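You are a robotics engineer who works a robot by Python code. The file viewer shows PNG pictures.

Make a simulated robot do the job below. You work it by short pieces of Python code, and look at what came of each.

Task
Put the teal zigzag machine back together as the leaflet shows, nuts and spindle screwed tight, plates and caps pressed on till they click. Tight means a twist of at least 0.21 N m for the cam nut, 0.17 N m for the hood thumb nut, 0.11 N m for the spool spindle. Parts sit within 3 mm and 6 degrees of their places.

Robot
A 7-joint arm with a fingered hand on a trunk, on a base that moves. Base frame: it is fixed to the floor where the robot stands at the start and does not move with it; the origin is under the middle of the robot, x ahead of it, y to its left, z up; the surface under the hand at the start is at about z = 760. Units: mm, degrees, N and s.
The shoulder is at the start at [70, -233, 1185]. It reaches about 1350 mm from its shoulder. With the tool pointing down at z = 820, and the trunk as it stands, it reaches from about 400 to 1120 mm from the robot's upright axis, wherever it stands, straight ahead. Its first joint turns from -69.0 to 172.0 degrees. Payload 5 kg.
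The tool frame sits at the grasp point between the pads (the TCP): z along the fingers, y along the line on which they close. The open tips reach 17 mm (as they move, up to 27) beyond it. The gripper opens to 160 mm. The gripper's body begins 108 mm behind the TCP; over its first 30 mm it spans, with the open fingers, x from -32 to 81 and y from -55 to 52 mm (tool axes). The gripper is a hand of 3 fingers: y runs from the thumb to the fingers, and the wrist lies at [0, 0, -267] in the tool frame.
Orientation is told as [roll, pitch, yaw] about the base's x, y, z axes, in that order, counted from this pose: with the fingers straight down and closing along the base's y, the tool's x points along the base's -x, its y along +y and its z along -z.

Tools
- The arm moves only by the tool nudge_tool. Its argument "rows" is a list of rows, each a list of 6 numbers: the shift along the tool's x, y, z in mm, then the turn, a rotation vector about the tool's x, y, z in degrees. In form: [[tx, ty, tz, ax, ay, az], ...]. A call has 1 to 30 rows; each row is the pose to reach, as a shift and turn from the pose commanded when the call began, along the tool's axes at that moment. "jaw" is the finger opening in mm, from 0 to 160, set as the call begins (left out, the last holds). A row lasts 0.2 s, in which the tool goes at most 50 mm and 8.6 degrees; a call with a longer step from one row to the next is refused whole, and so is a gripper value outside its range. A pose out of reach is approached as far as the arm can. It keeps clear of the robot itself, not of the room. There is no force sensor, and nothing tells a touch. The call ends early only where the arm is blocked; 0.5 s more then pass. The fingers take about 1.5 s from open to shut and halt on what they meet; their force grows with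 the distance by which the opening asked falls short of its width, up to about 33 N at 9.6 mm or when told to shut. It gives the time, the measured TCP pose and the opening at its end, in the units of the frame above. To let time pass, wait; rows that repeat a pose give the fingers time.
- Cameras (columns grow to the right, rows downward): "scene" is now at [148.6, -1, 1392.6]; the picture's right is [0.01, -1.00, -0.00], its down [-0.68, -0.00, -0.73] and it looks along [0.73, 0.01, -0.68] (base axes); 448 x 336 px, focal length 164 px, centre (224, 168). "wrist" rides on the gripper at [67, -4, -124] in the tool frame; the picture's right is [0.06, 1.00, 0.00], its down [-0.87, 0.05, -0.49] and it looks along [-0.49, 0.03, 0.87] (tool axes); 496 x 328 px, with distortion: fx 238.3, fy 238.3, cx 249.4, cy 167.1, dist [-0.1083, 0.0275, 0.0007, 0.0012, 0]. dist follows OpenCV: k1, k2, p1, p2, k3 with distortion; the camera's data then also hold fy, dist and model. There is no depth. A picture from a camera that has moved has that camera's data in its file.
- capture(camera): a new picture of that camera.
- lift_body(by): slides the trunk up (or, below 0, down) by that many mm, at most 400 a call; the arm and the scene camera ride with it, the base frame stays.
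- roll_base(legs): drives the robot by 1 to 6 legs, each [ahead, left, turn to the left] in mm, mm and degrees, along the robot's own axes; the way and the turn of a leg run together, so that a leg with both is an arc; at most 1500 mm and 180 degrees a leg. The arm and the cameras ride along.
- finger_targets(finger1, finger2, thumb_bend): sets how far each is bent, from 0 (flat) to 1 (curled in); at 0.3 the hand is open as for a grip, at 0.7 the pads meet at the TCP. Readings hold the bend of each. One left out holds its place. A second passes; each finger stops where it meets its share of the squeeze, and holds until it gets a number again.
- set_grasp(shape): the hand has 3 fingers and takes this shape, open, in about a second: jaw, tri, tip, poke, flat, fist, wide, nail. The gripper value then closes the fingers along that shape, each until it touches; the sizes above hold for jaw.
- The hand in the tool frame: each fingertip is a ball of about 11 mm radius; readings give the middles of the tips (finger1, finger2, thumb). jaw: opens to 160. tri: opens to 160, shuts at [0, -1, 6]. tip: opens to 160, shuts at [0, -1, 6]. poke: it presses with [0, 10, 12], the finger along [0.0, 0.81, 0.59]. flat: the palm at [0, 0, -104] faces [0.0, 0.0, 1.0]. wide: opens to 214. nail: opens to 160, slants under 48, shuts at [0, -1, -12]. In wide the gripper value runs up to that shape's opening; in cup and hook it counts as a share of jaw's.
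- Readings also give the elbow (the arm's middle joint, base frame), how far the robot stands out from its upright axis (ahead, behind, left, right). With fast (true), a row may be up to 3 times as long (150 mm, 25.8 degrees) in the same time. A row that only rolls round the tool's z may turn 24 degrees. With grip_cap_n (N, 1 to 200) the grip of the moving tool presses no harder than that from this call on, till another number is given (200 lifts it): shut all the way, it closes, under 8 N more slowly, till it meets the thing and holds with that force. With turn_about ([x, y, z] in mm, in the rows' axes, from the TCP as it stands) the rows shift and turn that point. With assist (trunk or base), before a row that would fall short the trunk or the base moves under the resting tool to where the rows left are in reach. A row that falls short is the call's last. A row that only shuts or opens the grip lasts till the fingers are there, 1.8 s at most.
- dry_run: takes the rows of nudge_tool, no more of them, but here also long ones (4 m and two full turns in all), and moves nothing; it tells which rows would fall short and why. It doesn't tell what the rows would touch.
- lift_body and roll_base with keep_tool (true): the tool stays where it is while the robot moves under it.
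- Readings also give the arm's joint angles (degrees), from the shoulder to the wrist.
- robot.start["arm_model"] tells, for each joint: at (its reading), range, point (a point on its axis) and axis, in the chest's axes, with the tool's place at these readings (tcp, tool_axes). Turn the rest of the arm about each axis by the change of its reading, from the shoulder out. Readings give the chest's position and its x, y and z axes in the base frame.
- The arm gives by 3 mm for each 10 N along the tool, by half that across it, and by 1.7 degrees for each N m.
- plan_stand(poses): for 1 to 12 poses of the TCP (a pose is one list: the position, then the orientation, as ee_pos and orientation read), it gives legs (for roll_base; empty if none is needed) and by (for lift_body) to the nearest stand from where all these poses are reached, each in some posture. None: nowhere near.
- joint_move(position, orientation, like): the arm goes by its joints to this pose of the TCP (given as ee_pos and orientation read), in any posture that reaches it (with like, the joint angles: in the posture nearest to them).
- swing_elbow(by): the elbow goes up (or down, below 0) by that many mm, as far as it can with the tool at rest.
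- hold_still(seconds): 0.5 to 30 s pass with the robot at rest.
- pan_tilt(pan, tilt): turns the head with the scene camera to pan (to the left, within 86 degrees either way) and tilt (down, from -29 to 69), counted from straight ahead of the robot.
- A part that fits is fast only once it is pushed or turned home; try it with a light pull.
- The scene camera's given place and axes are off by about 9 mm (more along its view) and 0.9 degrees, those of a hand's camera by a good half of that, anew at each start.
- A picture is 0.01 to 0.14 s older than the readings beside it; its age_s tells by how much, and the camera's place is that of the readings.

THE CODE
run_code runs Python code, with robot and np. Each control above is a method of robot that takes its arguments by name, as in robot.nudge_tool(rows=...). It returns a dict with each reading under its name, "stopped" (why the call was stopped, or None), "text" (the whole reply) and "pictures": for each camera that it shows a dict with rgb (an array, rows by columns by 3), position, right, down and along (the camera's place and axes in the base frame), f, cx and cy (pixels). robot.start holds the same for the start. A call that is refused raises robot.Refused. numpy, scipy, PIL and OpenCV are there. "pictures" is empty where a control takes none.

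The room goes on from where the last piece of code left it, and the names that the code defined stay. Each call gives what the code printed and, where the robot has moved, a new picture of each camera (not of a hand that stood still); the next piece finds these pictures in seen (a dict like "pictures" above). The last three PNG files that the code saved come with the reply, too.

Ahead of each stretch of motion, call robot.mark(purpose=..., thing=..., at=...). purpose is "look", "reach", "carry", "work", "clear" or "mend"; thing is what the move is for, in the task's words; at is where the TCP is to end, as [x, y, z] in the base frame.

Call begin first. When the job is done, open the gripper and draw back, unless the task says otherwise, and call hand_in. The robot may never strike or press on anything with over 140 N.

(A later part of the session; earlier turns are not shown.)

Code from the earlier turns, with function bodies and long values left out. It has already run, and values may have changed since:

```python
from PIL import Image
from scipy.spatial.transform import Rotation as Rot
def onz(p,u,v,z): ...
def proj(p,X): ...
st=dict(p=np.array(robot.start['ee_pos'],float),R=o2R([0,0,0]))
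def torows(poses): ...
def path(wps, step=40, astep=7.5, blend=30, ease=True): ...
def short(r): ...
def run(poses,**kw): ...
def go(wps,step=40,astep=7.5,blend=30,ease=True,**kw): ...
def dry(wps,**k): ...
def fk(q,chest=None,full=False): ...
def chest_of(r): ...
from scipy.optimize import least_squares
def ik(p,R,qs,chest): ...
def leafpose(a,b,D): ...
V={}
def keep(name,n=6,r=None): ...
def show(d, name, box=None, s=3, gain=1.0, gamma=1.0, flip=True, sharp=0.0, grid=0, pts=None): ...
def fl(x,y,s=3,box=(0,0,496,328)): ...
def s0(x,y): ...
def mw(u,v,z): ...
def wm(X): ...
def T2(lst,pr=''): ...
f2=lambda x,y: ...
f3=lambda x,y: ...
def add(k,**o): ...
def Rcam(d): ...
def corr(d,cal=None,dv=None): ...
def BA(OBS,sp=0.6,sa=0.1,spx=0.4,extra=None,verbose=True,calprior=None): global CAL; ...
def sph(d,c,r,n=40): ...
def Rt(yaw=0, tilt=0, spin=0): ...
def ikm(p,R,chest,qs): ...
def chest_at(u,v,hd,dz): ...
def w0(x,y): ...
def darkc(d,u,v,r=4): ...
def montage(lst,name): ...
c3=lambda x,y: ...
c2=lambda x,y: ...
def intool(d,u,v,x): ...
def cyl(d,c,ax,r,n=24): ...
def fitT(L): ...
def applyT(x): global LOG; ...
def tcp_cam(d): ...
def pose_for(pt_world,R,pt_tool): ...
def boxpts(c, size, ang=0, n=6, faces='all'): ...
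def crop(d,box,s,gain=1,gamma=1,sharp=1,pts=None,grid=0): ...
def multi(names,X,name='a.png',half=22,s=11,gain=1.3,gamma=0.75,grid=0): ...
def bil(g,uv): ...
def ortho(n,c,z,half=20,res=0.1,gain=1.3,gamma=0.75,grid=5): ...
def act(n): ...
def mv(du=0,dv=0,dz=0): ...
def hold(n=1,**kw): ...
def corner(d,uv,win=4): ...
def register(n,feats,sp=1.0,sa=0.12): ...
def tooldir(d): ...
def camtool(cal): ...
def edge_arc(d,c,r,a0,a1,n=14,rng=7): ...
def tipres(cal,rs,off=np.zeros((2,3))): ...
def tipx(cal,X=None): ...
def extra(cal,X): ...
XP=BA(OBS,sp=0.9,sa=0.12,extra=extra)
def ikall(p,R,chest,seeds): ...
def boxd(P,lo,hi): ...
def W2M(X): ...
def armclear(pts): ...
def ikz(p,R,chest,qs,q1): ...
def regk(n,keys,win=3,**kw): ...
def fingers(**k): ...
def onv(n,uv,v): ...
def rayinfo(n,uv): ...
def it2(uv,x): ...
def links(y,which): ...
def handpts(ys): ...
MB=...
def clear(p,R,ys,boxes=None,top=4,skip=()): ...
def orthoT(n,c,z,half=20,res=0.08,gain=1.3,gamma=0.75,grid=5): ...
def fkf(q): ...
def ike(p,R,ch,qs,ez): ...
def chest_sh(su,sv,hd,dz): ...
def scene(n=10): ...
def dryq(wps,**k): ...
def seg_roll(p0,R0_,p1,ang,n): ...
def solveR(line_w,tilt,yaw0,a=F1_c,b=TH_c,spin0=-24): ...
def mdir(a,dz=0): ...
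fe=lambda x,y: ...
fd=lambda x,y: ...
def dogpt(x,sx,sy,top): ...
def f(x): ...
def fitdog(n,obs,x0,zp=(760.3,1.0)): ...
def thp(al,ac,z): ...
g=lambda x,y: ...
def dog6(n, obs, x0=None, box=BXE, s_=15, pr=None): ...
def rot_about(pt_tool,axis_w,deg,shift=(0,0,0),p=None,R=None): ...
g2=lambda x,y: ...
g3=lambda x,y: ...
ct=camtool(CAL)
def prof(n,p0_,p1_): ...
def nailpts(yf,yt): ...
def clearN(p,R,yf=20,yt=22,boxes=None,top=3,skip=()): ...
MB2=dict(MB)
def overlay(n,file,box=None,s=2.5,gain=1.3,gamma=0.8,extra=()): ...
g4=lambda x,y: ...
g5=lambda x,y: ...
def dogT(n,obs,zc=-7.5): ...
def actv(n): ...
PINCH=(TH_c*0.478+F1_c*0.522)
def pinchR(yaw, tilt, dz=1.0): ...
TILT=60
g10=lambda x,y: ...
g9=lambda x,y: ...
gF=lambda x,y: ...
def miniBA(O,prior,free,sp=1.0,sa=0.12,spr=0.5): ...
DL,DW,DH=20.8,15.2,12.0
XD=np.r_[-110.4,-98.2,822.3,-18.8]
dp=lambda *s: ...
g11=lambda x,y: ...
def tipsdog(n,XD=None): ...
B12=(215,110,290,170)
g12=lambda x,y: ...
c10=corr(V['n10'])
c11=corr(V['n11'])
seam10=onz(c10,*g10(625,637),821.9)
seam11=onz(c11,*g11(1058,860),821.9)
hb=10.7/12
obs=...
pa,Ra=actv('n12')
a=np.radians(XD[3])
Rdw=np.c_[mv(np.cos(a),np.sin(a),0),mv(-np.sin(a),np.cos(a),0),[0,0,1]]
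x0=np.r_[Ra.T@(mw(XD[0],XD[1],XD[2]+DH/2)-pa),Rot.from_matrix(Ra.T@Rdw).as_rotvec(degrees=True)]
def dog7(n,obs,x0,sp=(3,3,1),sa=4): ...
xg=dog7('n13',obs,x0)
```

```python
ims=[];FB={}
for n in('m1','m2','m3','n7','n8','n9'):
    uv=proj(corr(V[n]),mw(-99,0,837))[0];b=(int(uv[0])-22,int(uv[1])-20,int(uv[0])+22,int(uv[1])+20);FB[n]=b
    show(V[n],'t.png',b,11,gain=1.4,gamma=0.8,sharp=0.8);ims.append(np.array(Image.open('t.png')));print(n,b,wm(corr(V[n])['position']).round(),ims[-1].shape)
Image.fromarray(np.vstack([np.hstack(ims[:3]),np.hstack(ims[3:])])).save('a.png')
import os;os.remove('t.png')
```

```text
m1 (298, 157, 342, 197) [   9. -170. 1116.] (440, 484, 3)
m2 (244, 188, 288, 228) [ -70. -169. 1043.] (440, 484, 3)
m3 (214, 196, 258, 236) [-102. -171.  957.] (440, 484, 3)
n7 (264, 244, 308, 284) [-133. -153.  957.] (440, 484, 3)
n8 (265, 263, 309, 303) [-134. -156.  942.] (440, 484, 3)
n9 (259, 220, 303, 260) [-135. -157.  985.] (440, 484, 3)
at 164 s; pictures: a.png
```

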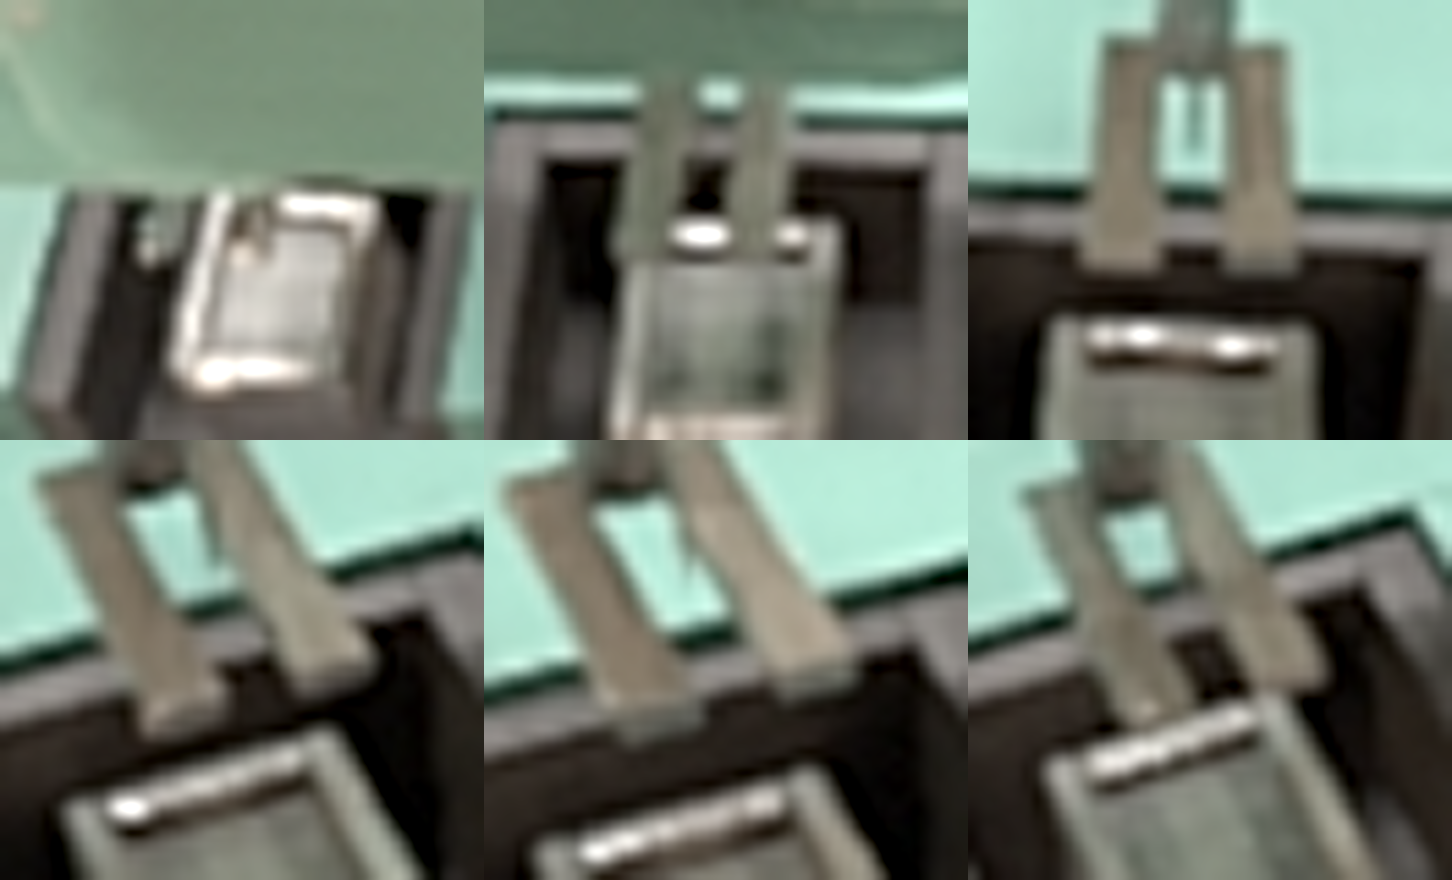

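```python
def tri2(o,x0):
    s=least_squares(lambda x:np.ravel([proj(corr(V[n]),x)[0]-np.array(fl(*p,11,FB[n])) for n,p in o.items()]),x0,loss='soft_l1',f_scale=0.5)
    print(wm(s.x).round(1),(0.4*np.sqrt(np.diag(np.linalg.inv(s.jac.T@s.jac)))).round(1),s.fun.round(1))
x0_=mw(-99,0,837)
tri2(dict(m1=(150,266),m2=(166,264),m3=(152,270),n7=(182,292),n8=(178,295)),x0_)
tri2(dict(m1=(250,262),m2=(273,260),m3=(294,274),n7=(337,242),n8=(336,250),n9=(325,252)),x0_)
tri2(dict(m3=(132,38),n7=(33,38),n8=(13,45),n9=(52,50)),x0_)
tri2(dict(m3=(1197-968,150),n7=(222,585-440),n8=(694-484,590-440)),x0_)
```

```text
[-105.    -9.4  838.5] [1.  0.2 0.8] [-1.1  0.3  1.  -0.1  0.7  0.4 -0.7 -0.  -0.1 -0.1]
[-93.9  -7.7 837.6] [0.7 0.2 0.6] [-0.3  0.3  0.3 -0.2  0.3  0.4 -0.1 -0.3 -0.1 -0.1 -0.3  0.3]
[-107.3   21.7  839.2] [1.7 0.3 1.1] [ 0.1  0.2  0.2  0.  -0.1 -0.2 -0.2  0. ]
[-98.9   1.9 840.8] [1.9 0.3 1.4] [ 0.  -0.8  0.3  0.1 -0.1  0.3]
at 164 s; pictures: none, as the robot has not moved
```

```python
Ri,_=pinchR(0.6,TILT)
robot.mark(purpose='carry',thing='feed dog',at=[float(x) for x in pose_for(mw(-99.2,4,831),Ri,PINCH)[0]])
p0=st['p'].copy()
run([(p0+[0,0,dz],st['R']) for dz in(1.5,4.5,9,12)])
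print(st['r']['fingertips'],st['r']['bend'])
keep('n14',8);show(V['n14'],'a.png',B12,16,gain=1.6,gamma=0.7)
```

```text
t=165.3 pos=[392.8, 391.0, 849.5] ori=[34.8, -52.4, 45.7] w=18.5 stop=None err [ 2.22 -1.09 -1.77] [-0.07  0.01  0.17]
[[14.8, 22.0, 8.0], [-14.6, 98.4, 2.8], [0.0, -6.7, 3.7]] [0.64, 0.24, 0.72]
at 165 s; pictures: scene, wrist, a.png
```

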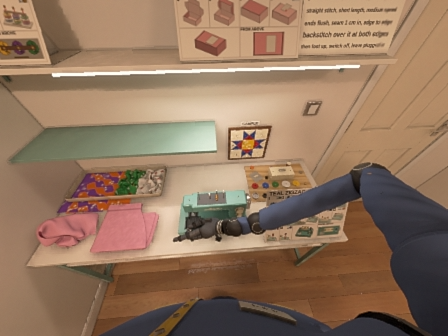

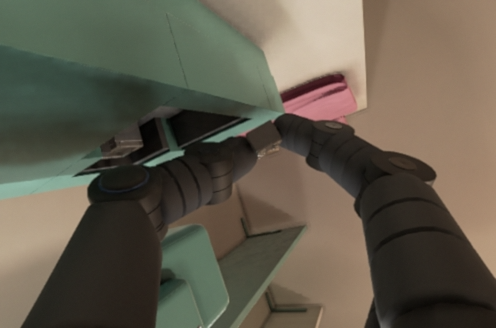

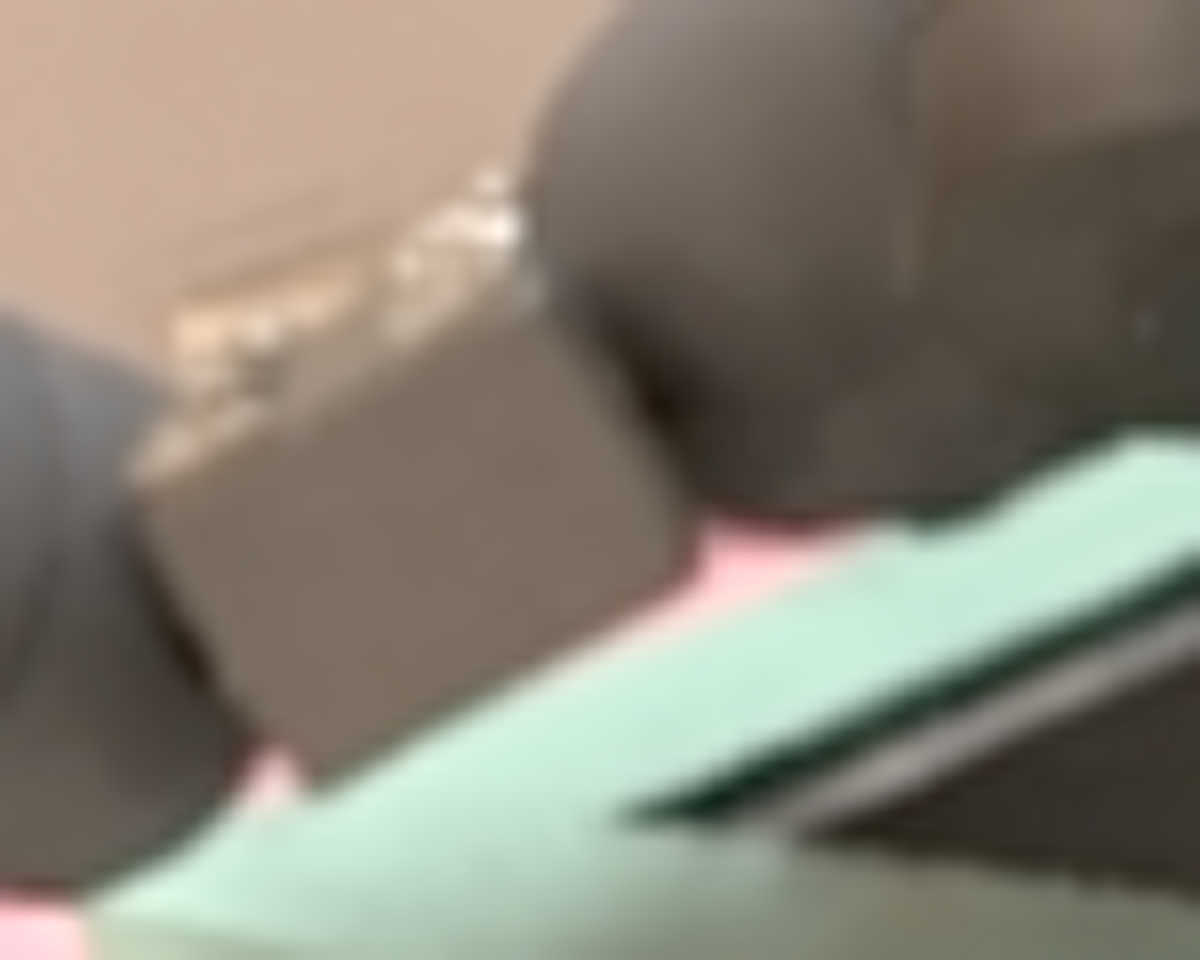

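```python
obs=[((1,-1,0),g12(312,805)),((1,1,0),g12(705,568)),((1,-1,hb),g12(132,500)),((1,1,hb),g12(540,290)),((-1,1,1),g12(495,165))]
xg=dog7('n14',obs,xg,sa=6)
def dogpose_tool(xg): return xg[:3],Rot.from_rotvec(xg[3:],degrees=True).as_matrix()
def hand_for_dog(xg,centre,yaw=0.6,roll=0,pitch=0):
    # dog's long axis (+x = near end) points to -v at yaw 0; roll>0: thumb side up; pitch>0: far end up
    c_,Rd=dogpose_tool(xg)
    L=mv(np.sin(np.radians(yaw)),-np.cos(np.radians(yaw)),0);W=np.cross([0,0,1],L);Rw=np.c_[L,W,[0,0,1]]@Rot.from_euler('xy',[roll,pitch],degrees=True).as_matrix()
    R=Rw@Rd.T;return np.array(centre)-R@c_,R
tp=V['n14']['tips']
def knuck(p,R,yth):
    # lowest points of thumb's knuckle and middle joint discs
    L=links(yth,2);out=[]
    for c_,hl,r_ in((L[1],13,11),(L[2],15,14)):
        P_=np.array([c_+[hl,r_*np.cos(a),r_*np.sin(a)] for a in np.linspace(0,6.28,36)]);m=W2M(p+P_@R.T);out.append(m[m[:,2].argmin()].round(1))
    return out
for roll in(0,3,6,9):
  for pitch in (0,-4):
    p,R=hand_for_dog(xg,mw(-99.2,4,830.3),roll=roll,pitch=pitch)
    print(roll,pitch,'tilt',np.degrees(np.arccos(-R[2,2])).round(1),[wm(p+R@t).round(1) for t in tp[[0,2]]],clear(p,R,(22,98,-7),top=6),knuck(p,R,-7))
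```

```text
n14 change [ 0.89 -3.54  2.79  2.65  1.63 -7.33] res [ 1.5  2.2  0.3  0.5 -1.  -2.6 -0.7  0.4 -0.2 -0.5]
  tool centre [9.96 8.45 2.44]  world axes rows(long,across,up)
 [[ 0.91 -0.41 -0.09]
 [ 0.42  0.88  0.2 ]
 [-0.01 -0.22  0.98]]
   tip in dog frame (from base) [ -3.35 -15.03   6.87]
   tip in dog frame (from base) [-4.93 17.38  3.99]
0 0 tilt 57.3 [array([-114.3,    7.2,  831.2]), array([-81.9,   9.1, 828.3])] [(-13.0, 'head', 'f22'), (-3.3, 'foot', 'f10'), (-2.7, 'bedNR', 'th0'), (-2.3, 'ledNR', 'th0'), (-0.2, 'bedR', 'th1'), (2.3, 'ledR', 'th1')] [array([-67.2, -12.1, 816.5]), array([-37.5, -41.3, 817.3])]
0 -4 tilt 53.5 [array([-114.3,    7.2,  830.9]), array([-81.9,   9. , 828. ])] [(-13.0, 'head', 'f22'), (-3.2, 'foot', 'f10'), (-2.6, 'ledNR', 'th0'), (-2.4, 'bedNR', 'th0'), (-2.0, 'arm', 'f22'), (1.1, 'bedR', 'th1')] [array([-67.2, -13.1, 817.7]), array([-37.5, -42.1, 820.5])]
3 0 tilt 56.6 [array([-114.3,    7.2,  830.4]), array([-81.8,   9.1, 829.2])] [(-13.0, 'head', 'f22'), (-2.9, 'foot', 'f10'), (-1.5, 'ledNR', 'th0'), (-1.4, 'bedNR', 'th0'), (1.8, 'bedR', 'th1'), (3.5, 'ledNL', 'f10')] [array([-66.6, -12.1, 818.2]), array([-36.9, -41.3, 820.5])]
3 -4 tilt 52.7 [array([-114.3,    7.2,  830.1]), array([-81.8,   9. , 828.9])] [(-13.0, 'head', 'f22'), (-2.8, 'foot', 'f10'), (-1.8, 'ledNR', 'th0'), (-1.2, 'bedNR', 'th0'), (1.9, 'arm', 'f22'), (3.1, 'bedR', 'th1')] [array([-68.2, -11.8, 819.3]), array([-39. , -40.4, 823.7])]
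6 0 tilt 55.9 [array([-114.3,    7.2,  829.6]), array([-81.8,   9.1, 830.1])] [(-11.9, 'head', 'f22'), (-2.4, 'foot', 'f10'), (-0.6, 'ledNR', 'th0'), (-0.2, 'bedNR', 'th0'), (2.8, 'ledNL', 'f10'), (3.8, 'bedR', 'th1')] [array([-67.6, -11. , 819.9]), array([-38.5, -39.8, 823.7])]
6 -4 tilt 52.0 [array([-114.3,    7.1,  829.4]), array([-81.8,   9.1, 829.8])] [(-13.0, 'head', 'f22'), (-2.4, 'foot', 'f10'), (-0.9, 'ledNR', 'th0'), (-0.1, 'bedNR', 'th0'), (2.8, 'ledNL', 'f10'), (4.8, 'arm', 'f22')] [array([-67.6, -11.6, 821. ]), array([-38.5, -40.2, 826.9])]
9 0 tilt 55.4 [array([-114.2,    7.2,  828.8]), array([-81.8,   9.1, 831. ])] [(-9.5, 'head', 'f22'), (-2.0, 'foot', 'f10'), (0.2, 'ledNR', 'th0'), (0.9, 'bedNR', 'th0'), (2.2, 'ledNL', 'f10'), (5.0, 'needle', 'th0')] [array([-67.1, -10.9, 821.5]), array([-38.3, -39.8, 826.9])]
9 -4 tilt 51.5 [array([-114.2,    7.1,  828.6]), array([-81.8,   9.2, 830.7])] [(-13.0, 'head', 'f22'), (-1.9, 'foot', 'f10'), (-0.1, 'ledNR', 'th0'), (1.0, 'bedNR', 'th0'), (2.1, 'ledNL', 'f10'), (5.2, 'needle', 'th0')] [array([-67.1, -11.5, 822.6]), array([-38.3, -40. , 830. ])]
at 165 s; pictures: none, as the robot has not moved
```

```python
MB['foot']=((-107.7,-8.5,837.3),(-90.6,22,839.5));MB2['foot']=MB['foot']
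MB['socket']=((-110.8,-11,792),(-87.5,19.2,812.4));MB['ledNR']=((-77.6,-20.4,760),(-71,26,819.4))
for yt in(-17,-21,-25):
  for tilt in(56,60):
    TH_c=np.array([0,yt,5.0]);F1_c=np.array([15,yt+31.5,5.6]);PINCH=(TH_c*0.478+F1_c*0.522)
    Ri,xi=pinchR(0.6,tilt,dz=1.0);p,_=pose_for(mw(-99.2,4-2.5,830.5),Ri,PINCH)
    print(yt,tilt,xi.round(1),clear(p,Ri,(F1_c[1],98,yt),top=7),knuck(p,Ri,yt))
```

```text
-17 56 [  0.7 -24.1] [(-0.8, 'foot', 'th0'), (0.6, 'ledNR', 'th0'), (1.4, 'ledNL', 'f10'), (1.9, 'bedNR', 'th0'), (2.8, 'head', 'f22'), (3.8, 'bedNL', 'f10'), (5.2, 'needle', 'th0')] [array([-70.2, -22.1, 824.3]), array([-47.8, -54.3, 831.6])]
-17 60 [  0.8 -24.1] [(-0.8, 'foot', 'th0'), (0.5, 'ledNR', 'th0'), (1.4, 'ledNL', 'f10'), (1.7, 'bedNR', 'th0'), (3.7, 'bedNL', 'f10'), (5.3, 'needle', 'th0'), (5.4, 'head', 'f22')] [array([-70.2, -21.5, 822.6]), array([-47.7, -54.1, 827.7])]
-21 56 [  0.7 -24.1] [(-0.7, 'foot', 'th0'), (0.4, 'ledNR', 'th0'), (1.5, 'ledNL', 'f10'), (1.8, 'bedNR', 'th0'), (3.8, 'bedNL', 'f10'), (4.8, 'head', 'f22'), (5.3, 'needle', 'th0')] [array([-70.8, -22.5, 824.9]), array([-49.3, -54.6, 832.7])]
-21 60 [  0.8 -24.1] [(-0.7, 'foot', 'th0'), (0.4, 'ledNR', 'th0'), (1.5, 'ledNL', 'f10'), (1.7, 'bedNR', 'th0'), (3.7, 'bedNL', 'f10'), (5.3, 'needle', 'th0'), (7.4, 'head', 'f12')] [array([-70.8, -22. , 823.2]), array([-49.2, -54.6, 828.7])]
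-25 56 [  0.7 -24.1] [(-0.6, 'foot', 'th0'), (0.3, 'ledNR', 'th0'), (1.6, 'bedNR', 'th0'), (1.6, 'ledNL', 'f10'), (3.9, 'bedNL', 'f10'), (5.4, 'needle', 'th0'), (5.9, 'head', 'f12')] [array([-71.4, -23. , 825.5]), array([-50.7, -55. , 833.7])]
-25 60 [  0.8 -24.1] [(-0.6, 'foot', 'th0'), (0.2, 'ledNR', 'th0'), (1.6, 'bedNR', 'th0'), (1.6, 'ledNL', 'f10'), (3.8, 'bedNL', 'f10'), (5.4, 'needle', 'th0'), (7.9, 'socket', 'th0')] [array([-71.4, -22.5, 823.8]), array([-50.6, -55. , 829.7])]
at 165 s; pictures: none, as the robot has not moved
```

```python
pa=np.array(st['r']['ee_pos'])+[0.8,-0.7,-0.5];c_,Rd=dogpose_tool(xg)
cs=np.array([wm(pa+st['R']@(c_+Rd@np.array([a*DL/2,b*DW/2,-DH/2]))) for a in(-1,1) for b in(-1,1)]);print(cs.round(1),cs.mean(0))
dv_=-96.6-cs.mean(0)[1];du_=-110-cs.mean(0)[0];dz_=821.9-np.sort(cs[:,2])[:2].mean()+0.2
print(du_,dv_,dz_,[wm(pa+mv(du_,dv_,dz_)+st['R']@t).round(1) for t in tp[[0,2]]],clear(pa+mv(du_,dv_,dz_),st['R'],(22,98,-7)))
```

```text
[[-124.2 -107.4  836.3]
 [-117.8  -94.   839.4]
 [-105.4 -116.   834.5]
 [ -98.9 -102.6  837.6]] [-111.57 -105.02  836.97]
1.5701132251979573 8.415235674729118 -13.334909753561806 [array([-119.4, -110. ,  827.6]), array([-107.1,  -80.1,  831.5])] [(-1.8, 'bedF', 'f10'), (1.5, 'ledF', 'th0'), (7.8, 'bedR', 'th1'), (9.2, 'ledR', 'th1')]
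at 165 s; pictures: none, as the robot has not moved
```

```python
p0=st['p'].copy();dl=mv(1.5,7.3,-11.8)
robot.mark(purpose='mend',thing='feed dog',at=[float(x) for x in p0+dl])
run([(p0+dl*np.array([a,a,b]),st['R']) for a,b in((0.5,0.15),(1,0.5),(1,0.85),(1,1))])
keep('n15',8);show(V['n15'],'a.png',B12,16,gain=1.6,gamma=0.7);print(st['r']['fingertips'])
```

```text
t=166.6 pos=[400.9, 391.9, 838.1] ori=[34.9, -52.4, 45.7] w=18.5 stop=None err [ 2.87 -0.54 -1.37] [-0.02  0.06  0.25]
[[14.8, 22.0, 8.0], [-14.6, 98.4, 2.8], [0.0, -6.7, 3.7]]
at 167 s; pictures: scene, wrist, a.png
```

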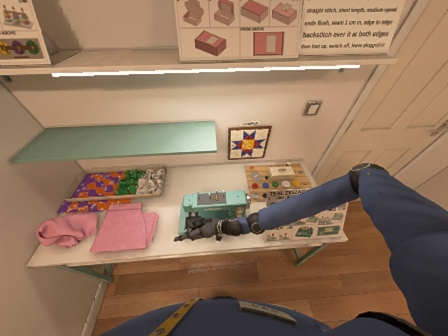

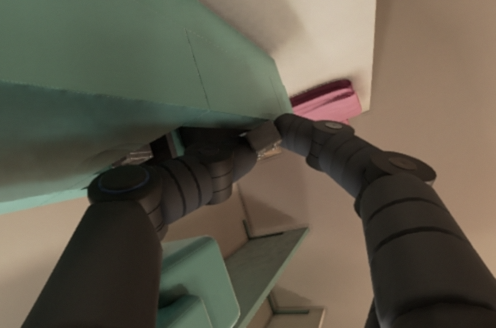

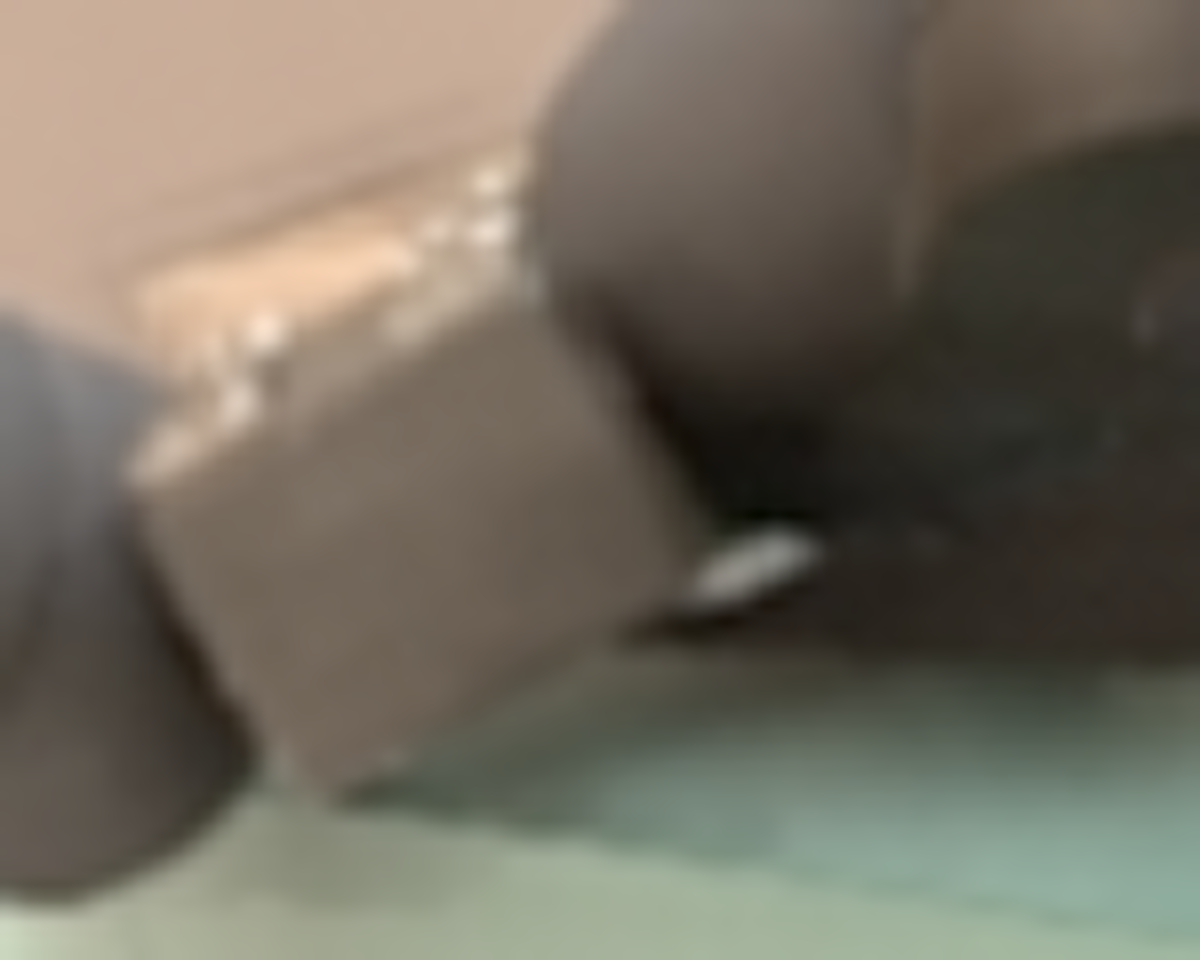

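```python
fingers(finger1=0.635,thumb_bend=0.65)
keep('n16',8);show(V['n16'],'a.png',B12,16,gain=1.6,gamma=0.7);show(V['n16'],'b.png',(140,20,360,200),5,gain=1.8,gamma=0.7)
```

```text
t=167.4 pos=[400.8, 391.9, 838.4] ori=[34.9, -52.4, 45.7] w=34.0 stop=None [0.63, 0.24, 0.65] [[15.3, 26.7, 5.9], [-14.6, 98.4, 2.8], [-0.2, -20.6, 6.0]]
at 167 s; pictures: scene, wrist, a.png, b.png
```

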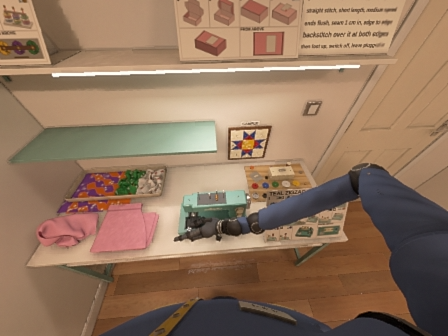

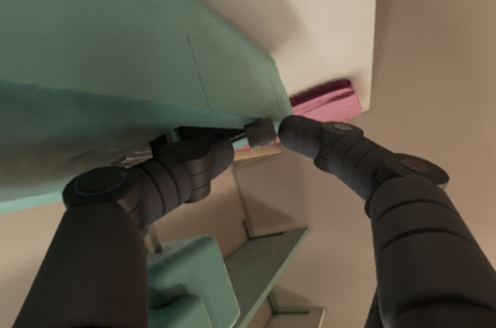

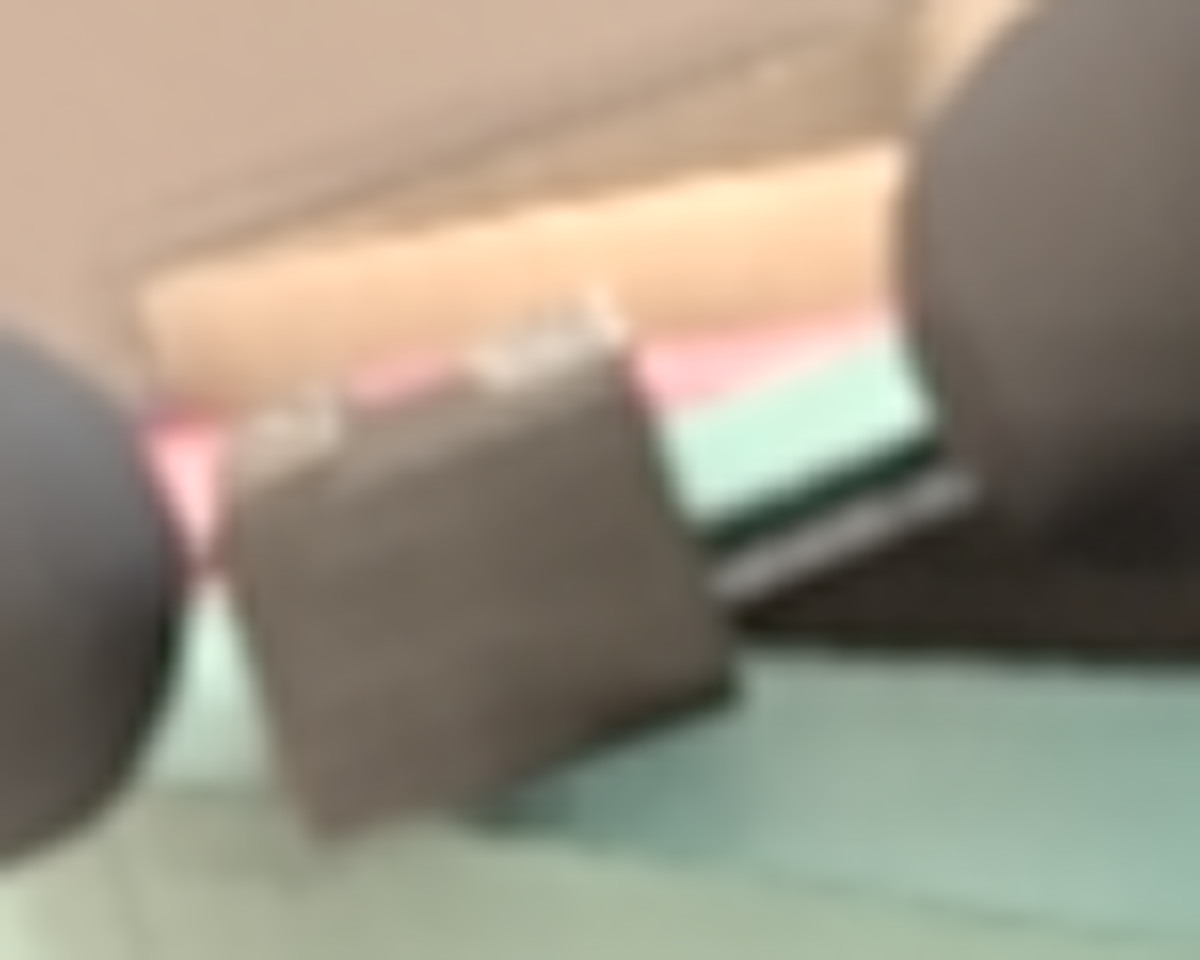

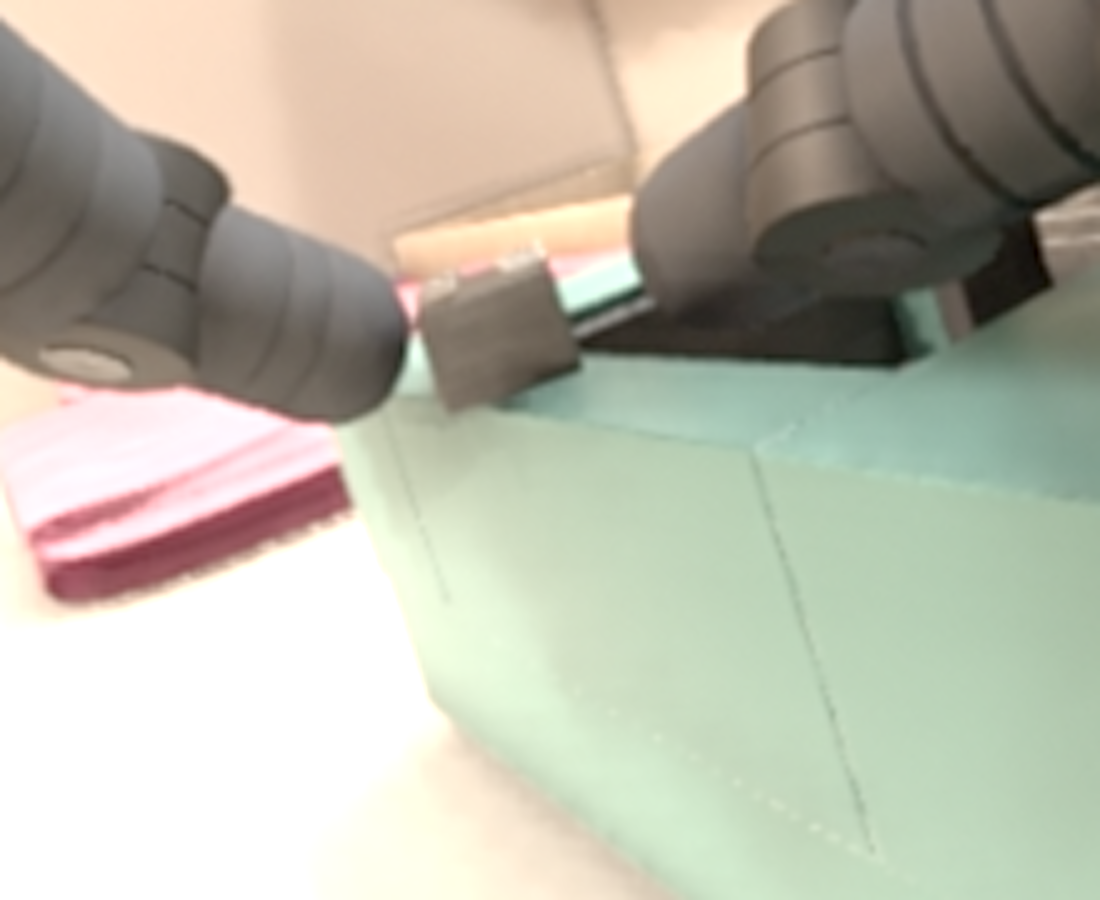

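```python
B16=(140,20,360,200);g16=lambda x,y:np.array(fl(x,y,5,B16))
XP['seamR']=0.5*(seam10+seam11)
register('n16',[(XP['seamR'],g16(751,448)),(XP['wFR'],g16(899,368)),(mw(-140.7,-106,821.9),g16(388,395))])
obs=[((1,-1,0),g12(320,850)),((1,1,0),g12(745,700)),((1,-1,hb),g12(228,505)),((1,1,hb),g12(632,372)),((-1,1,hb),g12(628,335))]
XD=fitdog('n16',obs,[-110,-97,822,-22],zp=(822.1,0.3))
tipsdog('n16',XD);pa,Ra=actv('n16');print(st['p']-pa)
show(V['n16'],'a.png',B12,16,gain=1.6,gamma=0.7,pts=[proj(corr(V['n16']),dp(a,b,t))[0] for a in(-1,1) for b in(-1,1) for t in(0,10.7/12,1)]+[proj(corr(V['n16']),mw(u,v,821.9))[0] for u in np.arange(-140,-60,4.) for v in(-105.4+(u+56)*0.01,-90.4+(u+56)*0.01)])
```

```text
n16 dv [ 0.46 -2.19  0.08  0.11  0.04  0.02] res [-0.5  0.1  0.1 -0.5  0.9  1.7]
n16 [-112.39  -98.43  822.99  -25.4 ] +- [1.08 0.49 0.19 0.78] res [ 0.2  3.6  0.4  1.6  1.  -4.  -2.4 -3.4  0.2  0.2  3. ]
   tip along,across,up [  2.   -20.04  10.28]
   tip along,across,up [-2.71 29.33  6.05]
[[  3.2 -20.5  10.9]
 [ -1.5  28.9   6.7]
 [  4.7  -1.5   4.2]
 [ -0.2  33.    5.5]]
[-0.91  3.8  -0.18]
at 167 s; pictures: a.png
```

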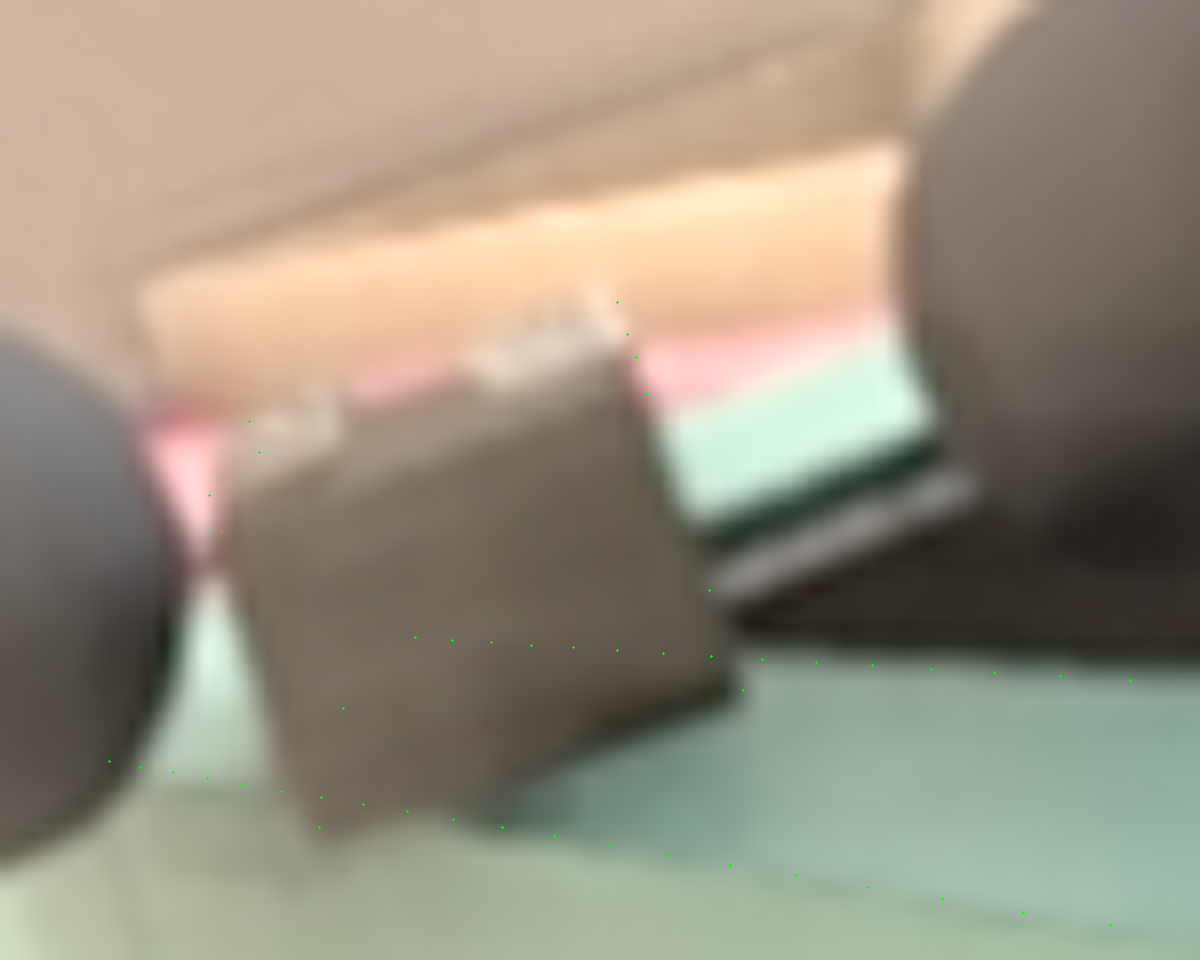

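```python
TILT=58
TH_c=np.array([0,-20.8,5.5]);F1_c=np.array([15,9.8,6.0]);PINCH=(TH_c*0.478+F1_c*0.522)
def pinch_pose(XD,along=1.0,up=7.5,across=-0.8):
    a=np.radians(XD[3]);Rg,_=pinchR(90+XD[3],TILT)
    return pose_for(mw(XD[0]+along*np.cos(a)-across*np.sin(a),XD[1]+along*np.sin(a)+across*np.cos(a),822.1+up),Rg,PINCH)
XD=np.array([-111.5,-98.4,822.2,-25.0])
pg,Rg=pinch_pose(XD,across=1.0);off=np.array([-2.2,1.8,0.8])
print(wm(pg),clear(pg,Rg,(26,98,-20.6),top=5))
w=[(st['p']+[0,0,15],st['R']),(pg+off+[0,0,26],Rg)]
for p,R in path(w,step=8,blend=5): print(clear(p-off,R,(26,98,-20.6),top=2,boxes=MB))
go(w,step=8,blend=5,grip_cap_n=16)
keep('n17',12);B17=(70,40,330,170);overlay('n17','a.png',B17,5,gain=1.5,gamma=0.7)
B17d=(205,72,280,132);show(V['n17'],'b.png',B17d,16,gain=1.6,gamma=0.7)
```

```text
[-110.6   -98.95  840.4 ] [(-0.1, 'ledF', 'th0'), (0.3, 'bedF', 'th0'), (9.7, 'bedR', 'th1'), (10.8, 'ledR', 'th1'), (17.0, 'bedL', 'f10')]
[(8.2, 'bedF', 'f10'), (8.9, 'ledF', 'th0')]
[(14.6, 'ledF', 'th0'), (15.0, 'bedF', 'f10')]
[(18.8, 'ledF', 'th0'), (19.0, 'bedF', 'th0')]
[(21.7, 'bedF', 'th0'), (22.8, 'ledF', 'th0')]
[(23.9, 'bedF', 'th0'), (25.5, 'ledF', 'th0')]
t=169.3 pos=[388.4, 391.4, 867.1] ori=[33.8, -50.5, 38.4] w=34.0 stop=None err [ 1.36 -1.46 -0.1 ] [ 0.09 -0.03  0.11]
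at 169 s; pictures: scene, wrist, a.png, b.png
```

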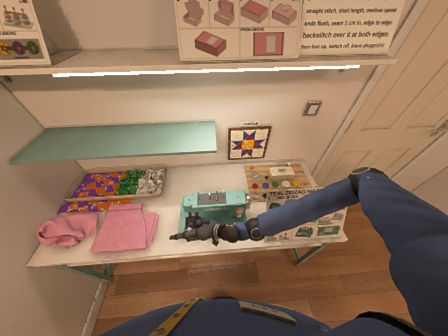

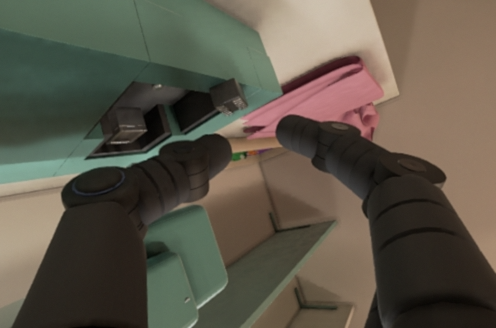

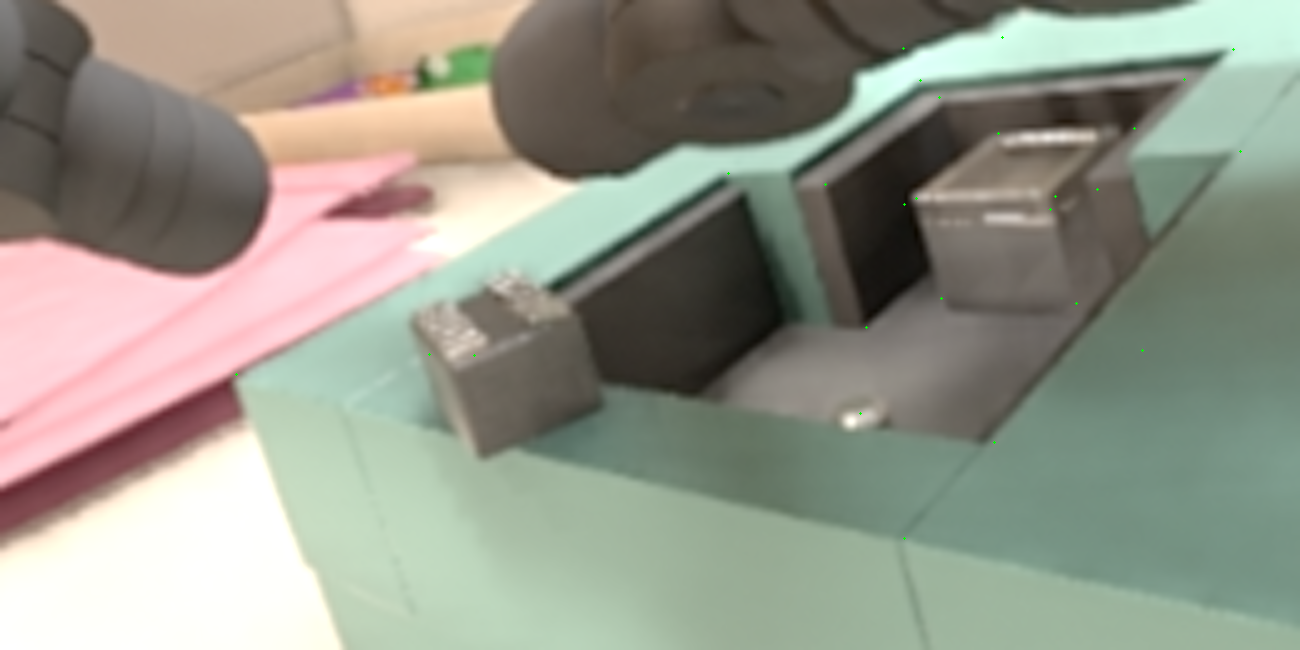

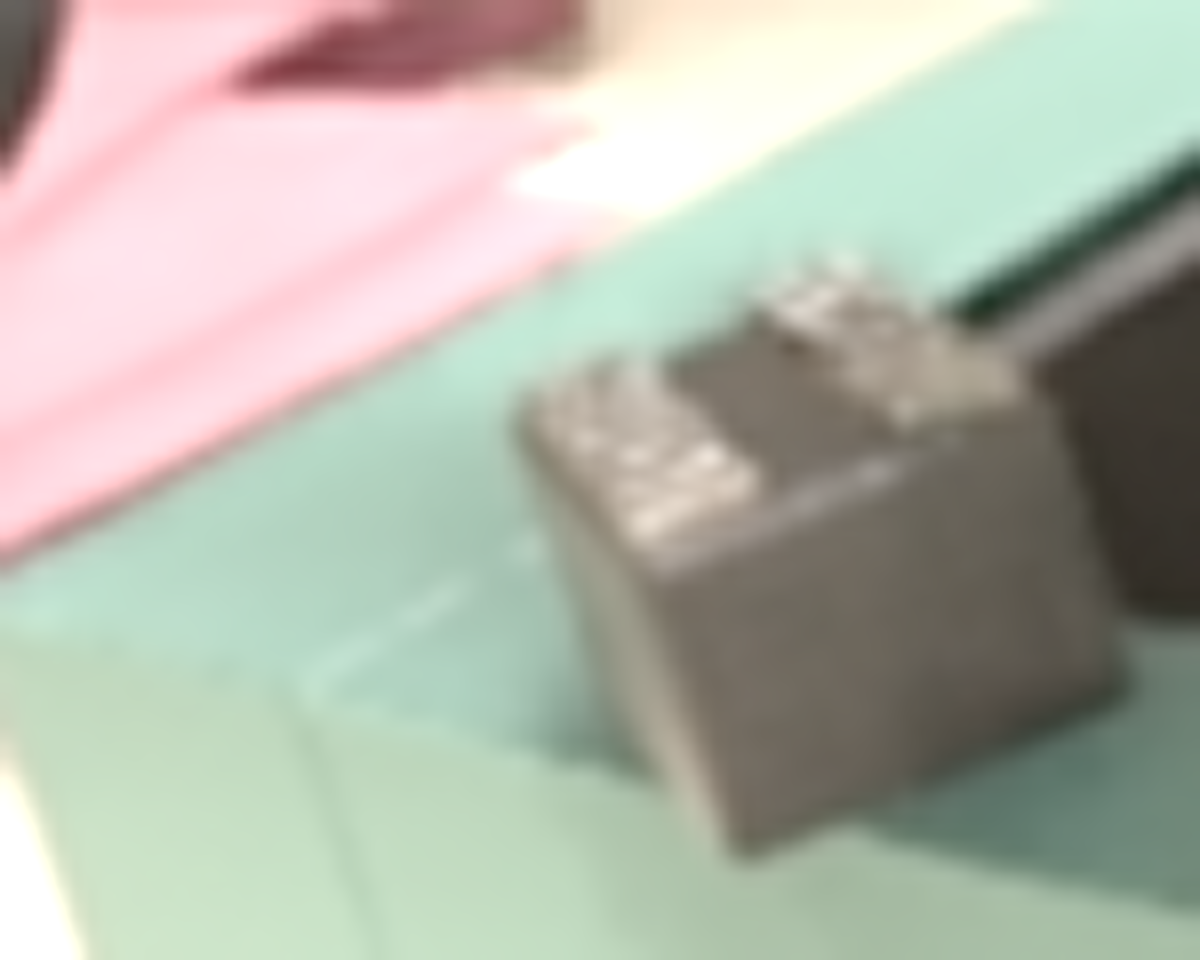

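```python
g17=lambda x,y:np.array(fl(x,y,5,B17));g17d=lambda x,y:np.array(fl(x,y,16,B17d))
register('n17',[(XP['seamR'],g17(900,537)),(XP['wFR'],g17(981,441)),(XP['wBR'],g17(1234,153)),(XP['nBR'],g17(1228,50)),(XP['nBL'],g17(922,85)),(XP['wBL'],g17(728,176)),(XP['lFLb'],g17(863,327)),(XP['bedFL'],g17(238,377)),(XP['pin'],g17(860,412)),(mw(-140.7,-106,821.9),g17(342,400))])
c=corr(V['n17'])
obs=[((1,-1,0),g17d(742,868)),((1,1,0),g17d(1138,692)),((1,-1,hb),g17d(658,570)),((1,1,hb),g17d(1045,400)),((-1,-1,hb),g17d(512,415)),((-1,1,1),g17d(838,255))]
XD=fitdog('n17',obs,[-110,-97,822,-22],zp=(821.9,0.2))
tipsdog('n17',XD);pa,Ra=actv('n17');off=st['p']-pa;print(off)
print([wm(onz(c,*g17d(*p),821.9)).round(1) for p in((742,868),(1138,692))])
for z in(812,813,814): print(z,[wm(onz(c,*g17(*p),z)).round(1)[:2] for p in((912,196),(1052,193),(1000,133),(1118,128))])
```

```text
n17 dv [-0.17 -1.05  0.26  0.05 -0.01  0.02] res [ 0.3  0.1 -1.3 -0.  -0.2  0.1 -0.1 -0.2  0.8  0.6  0.3  0.3 -0.2 -0.1  0.1  0.4  0.6 -0.3 -0.7 -0.5]
n17 [-113.33  -98.09  822.14  -22.39] +- [0.43 0.31 0.19 0.57] res [-0.9  2.6  1.2  1.5  0.4 -0.9  0.1 -1.9 -0.1 -2.1 -1.1 -0.7  1.2]
   tip along,across,up [ -2.19 -29.35  38.12]
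   tip along,across,up [ 4.81 19.57 34.93]
[[ -2.  -29.2  38.1]
 [  5.   19.7  34.9]
 [  2.4 -15.4  33.3]
 [  3.9  18.6  34.3]]
[-1.68  2.    0.51]
[array([-106.3, -109.7,  821.9]), array([-100.4,  -95.2,  821.9])]
812 [array([-112.6,   -8.6]), array([-88.6,  -8.2]), array([-110.9,   20.8]), array([-89.1,  19.9])]
813 [array([-110.9,  -11. ]), array([-87.3, -10.6]), array([-109.2,   17.9]), array([-87.8,  17.1])]
814 [array([-109.3,  -13.5]), array([-85.9, -13. ]), array([-107.6,   15.1]), array([-86.5,  14.3])]
at 169 s; pictures: none, as the robot has not moved
```

```python
XD=np.array([-113.2,-98.3,822.1,-22.3]);DW=15.5
pg,Rg=pinch_pose(XD,along=1.0,up=7.5,across=2.2)
print(clear(pg,Rg,(26,98,-20.6),top=3))
robot.mark(purpose='reach',thing='feed dog',at=[float(x) for x in pg])
p0=st['p'].copy();dl=pg+off-p0
run([(p0+dl*np.array([a,a,b])+mv(0.3,0.8,0)*k,Rg) for a,b,k in((0.5,0.15,1),(1,0.45,1),(1,0.75,1),(1,0.93,0.6),(1,1,0))])
keep('n18',12);show(V['n18'],'a.png',B12,16,gain=1.6,gamma=0.7);show(V['n18'],'b.png',B16,5,gain=1.8,gamma=0.7);print(st['r']['fingertips'])
```

```text
[(0.5, 'ledF', 'th0'), (1.5, 'bedF', 'th0'), (10.4, 'bedR', 'th1')]
t=170.6 pos=[391.3, 393.8, 841.2] ori=[33.8, -50.5, 40.9] w=34.0 stop=None err [ 2.83 -0.75  0.3 ] [ 0.09 -0.03 -0.09]
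[[15.3, 25.1, 6.7], [-14.6, 98.4, 2.8], [-0.4, -21.8, 4.3]]
at 171 s; pictures: scene, wrist, a.png, b.png
```

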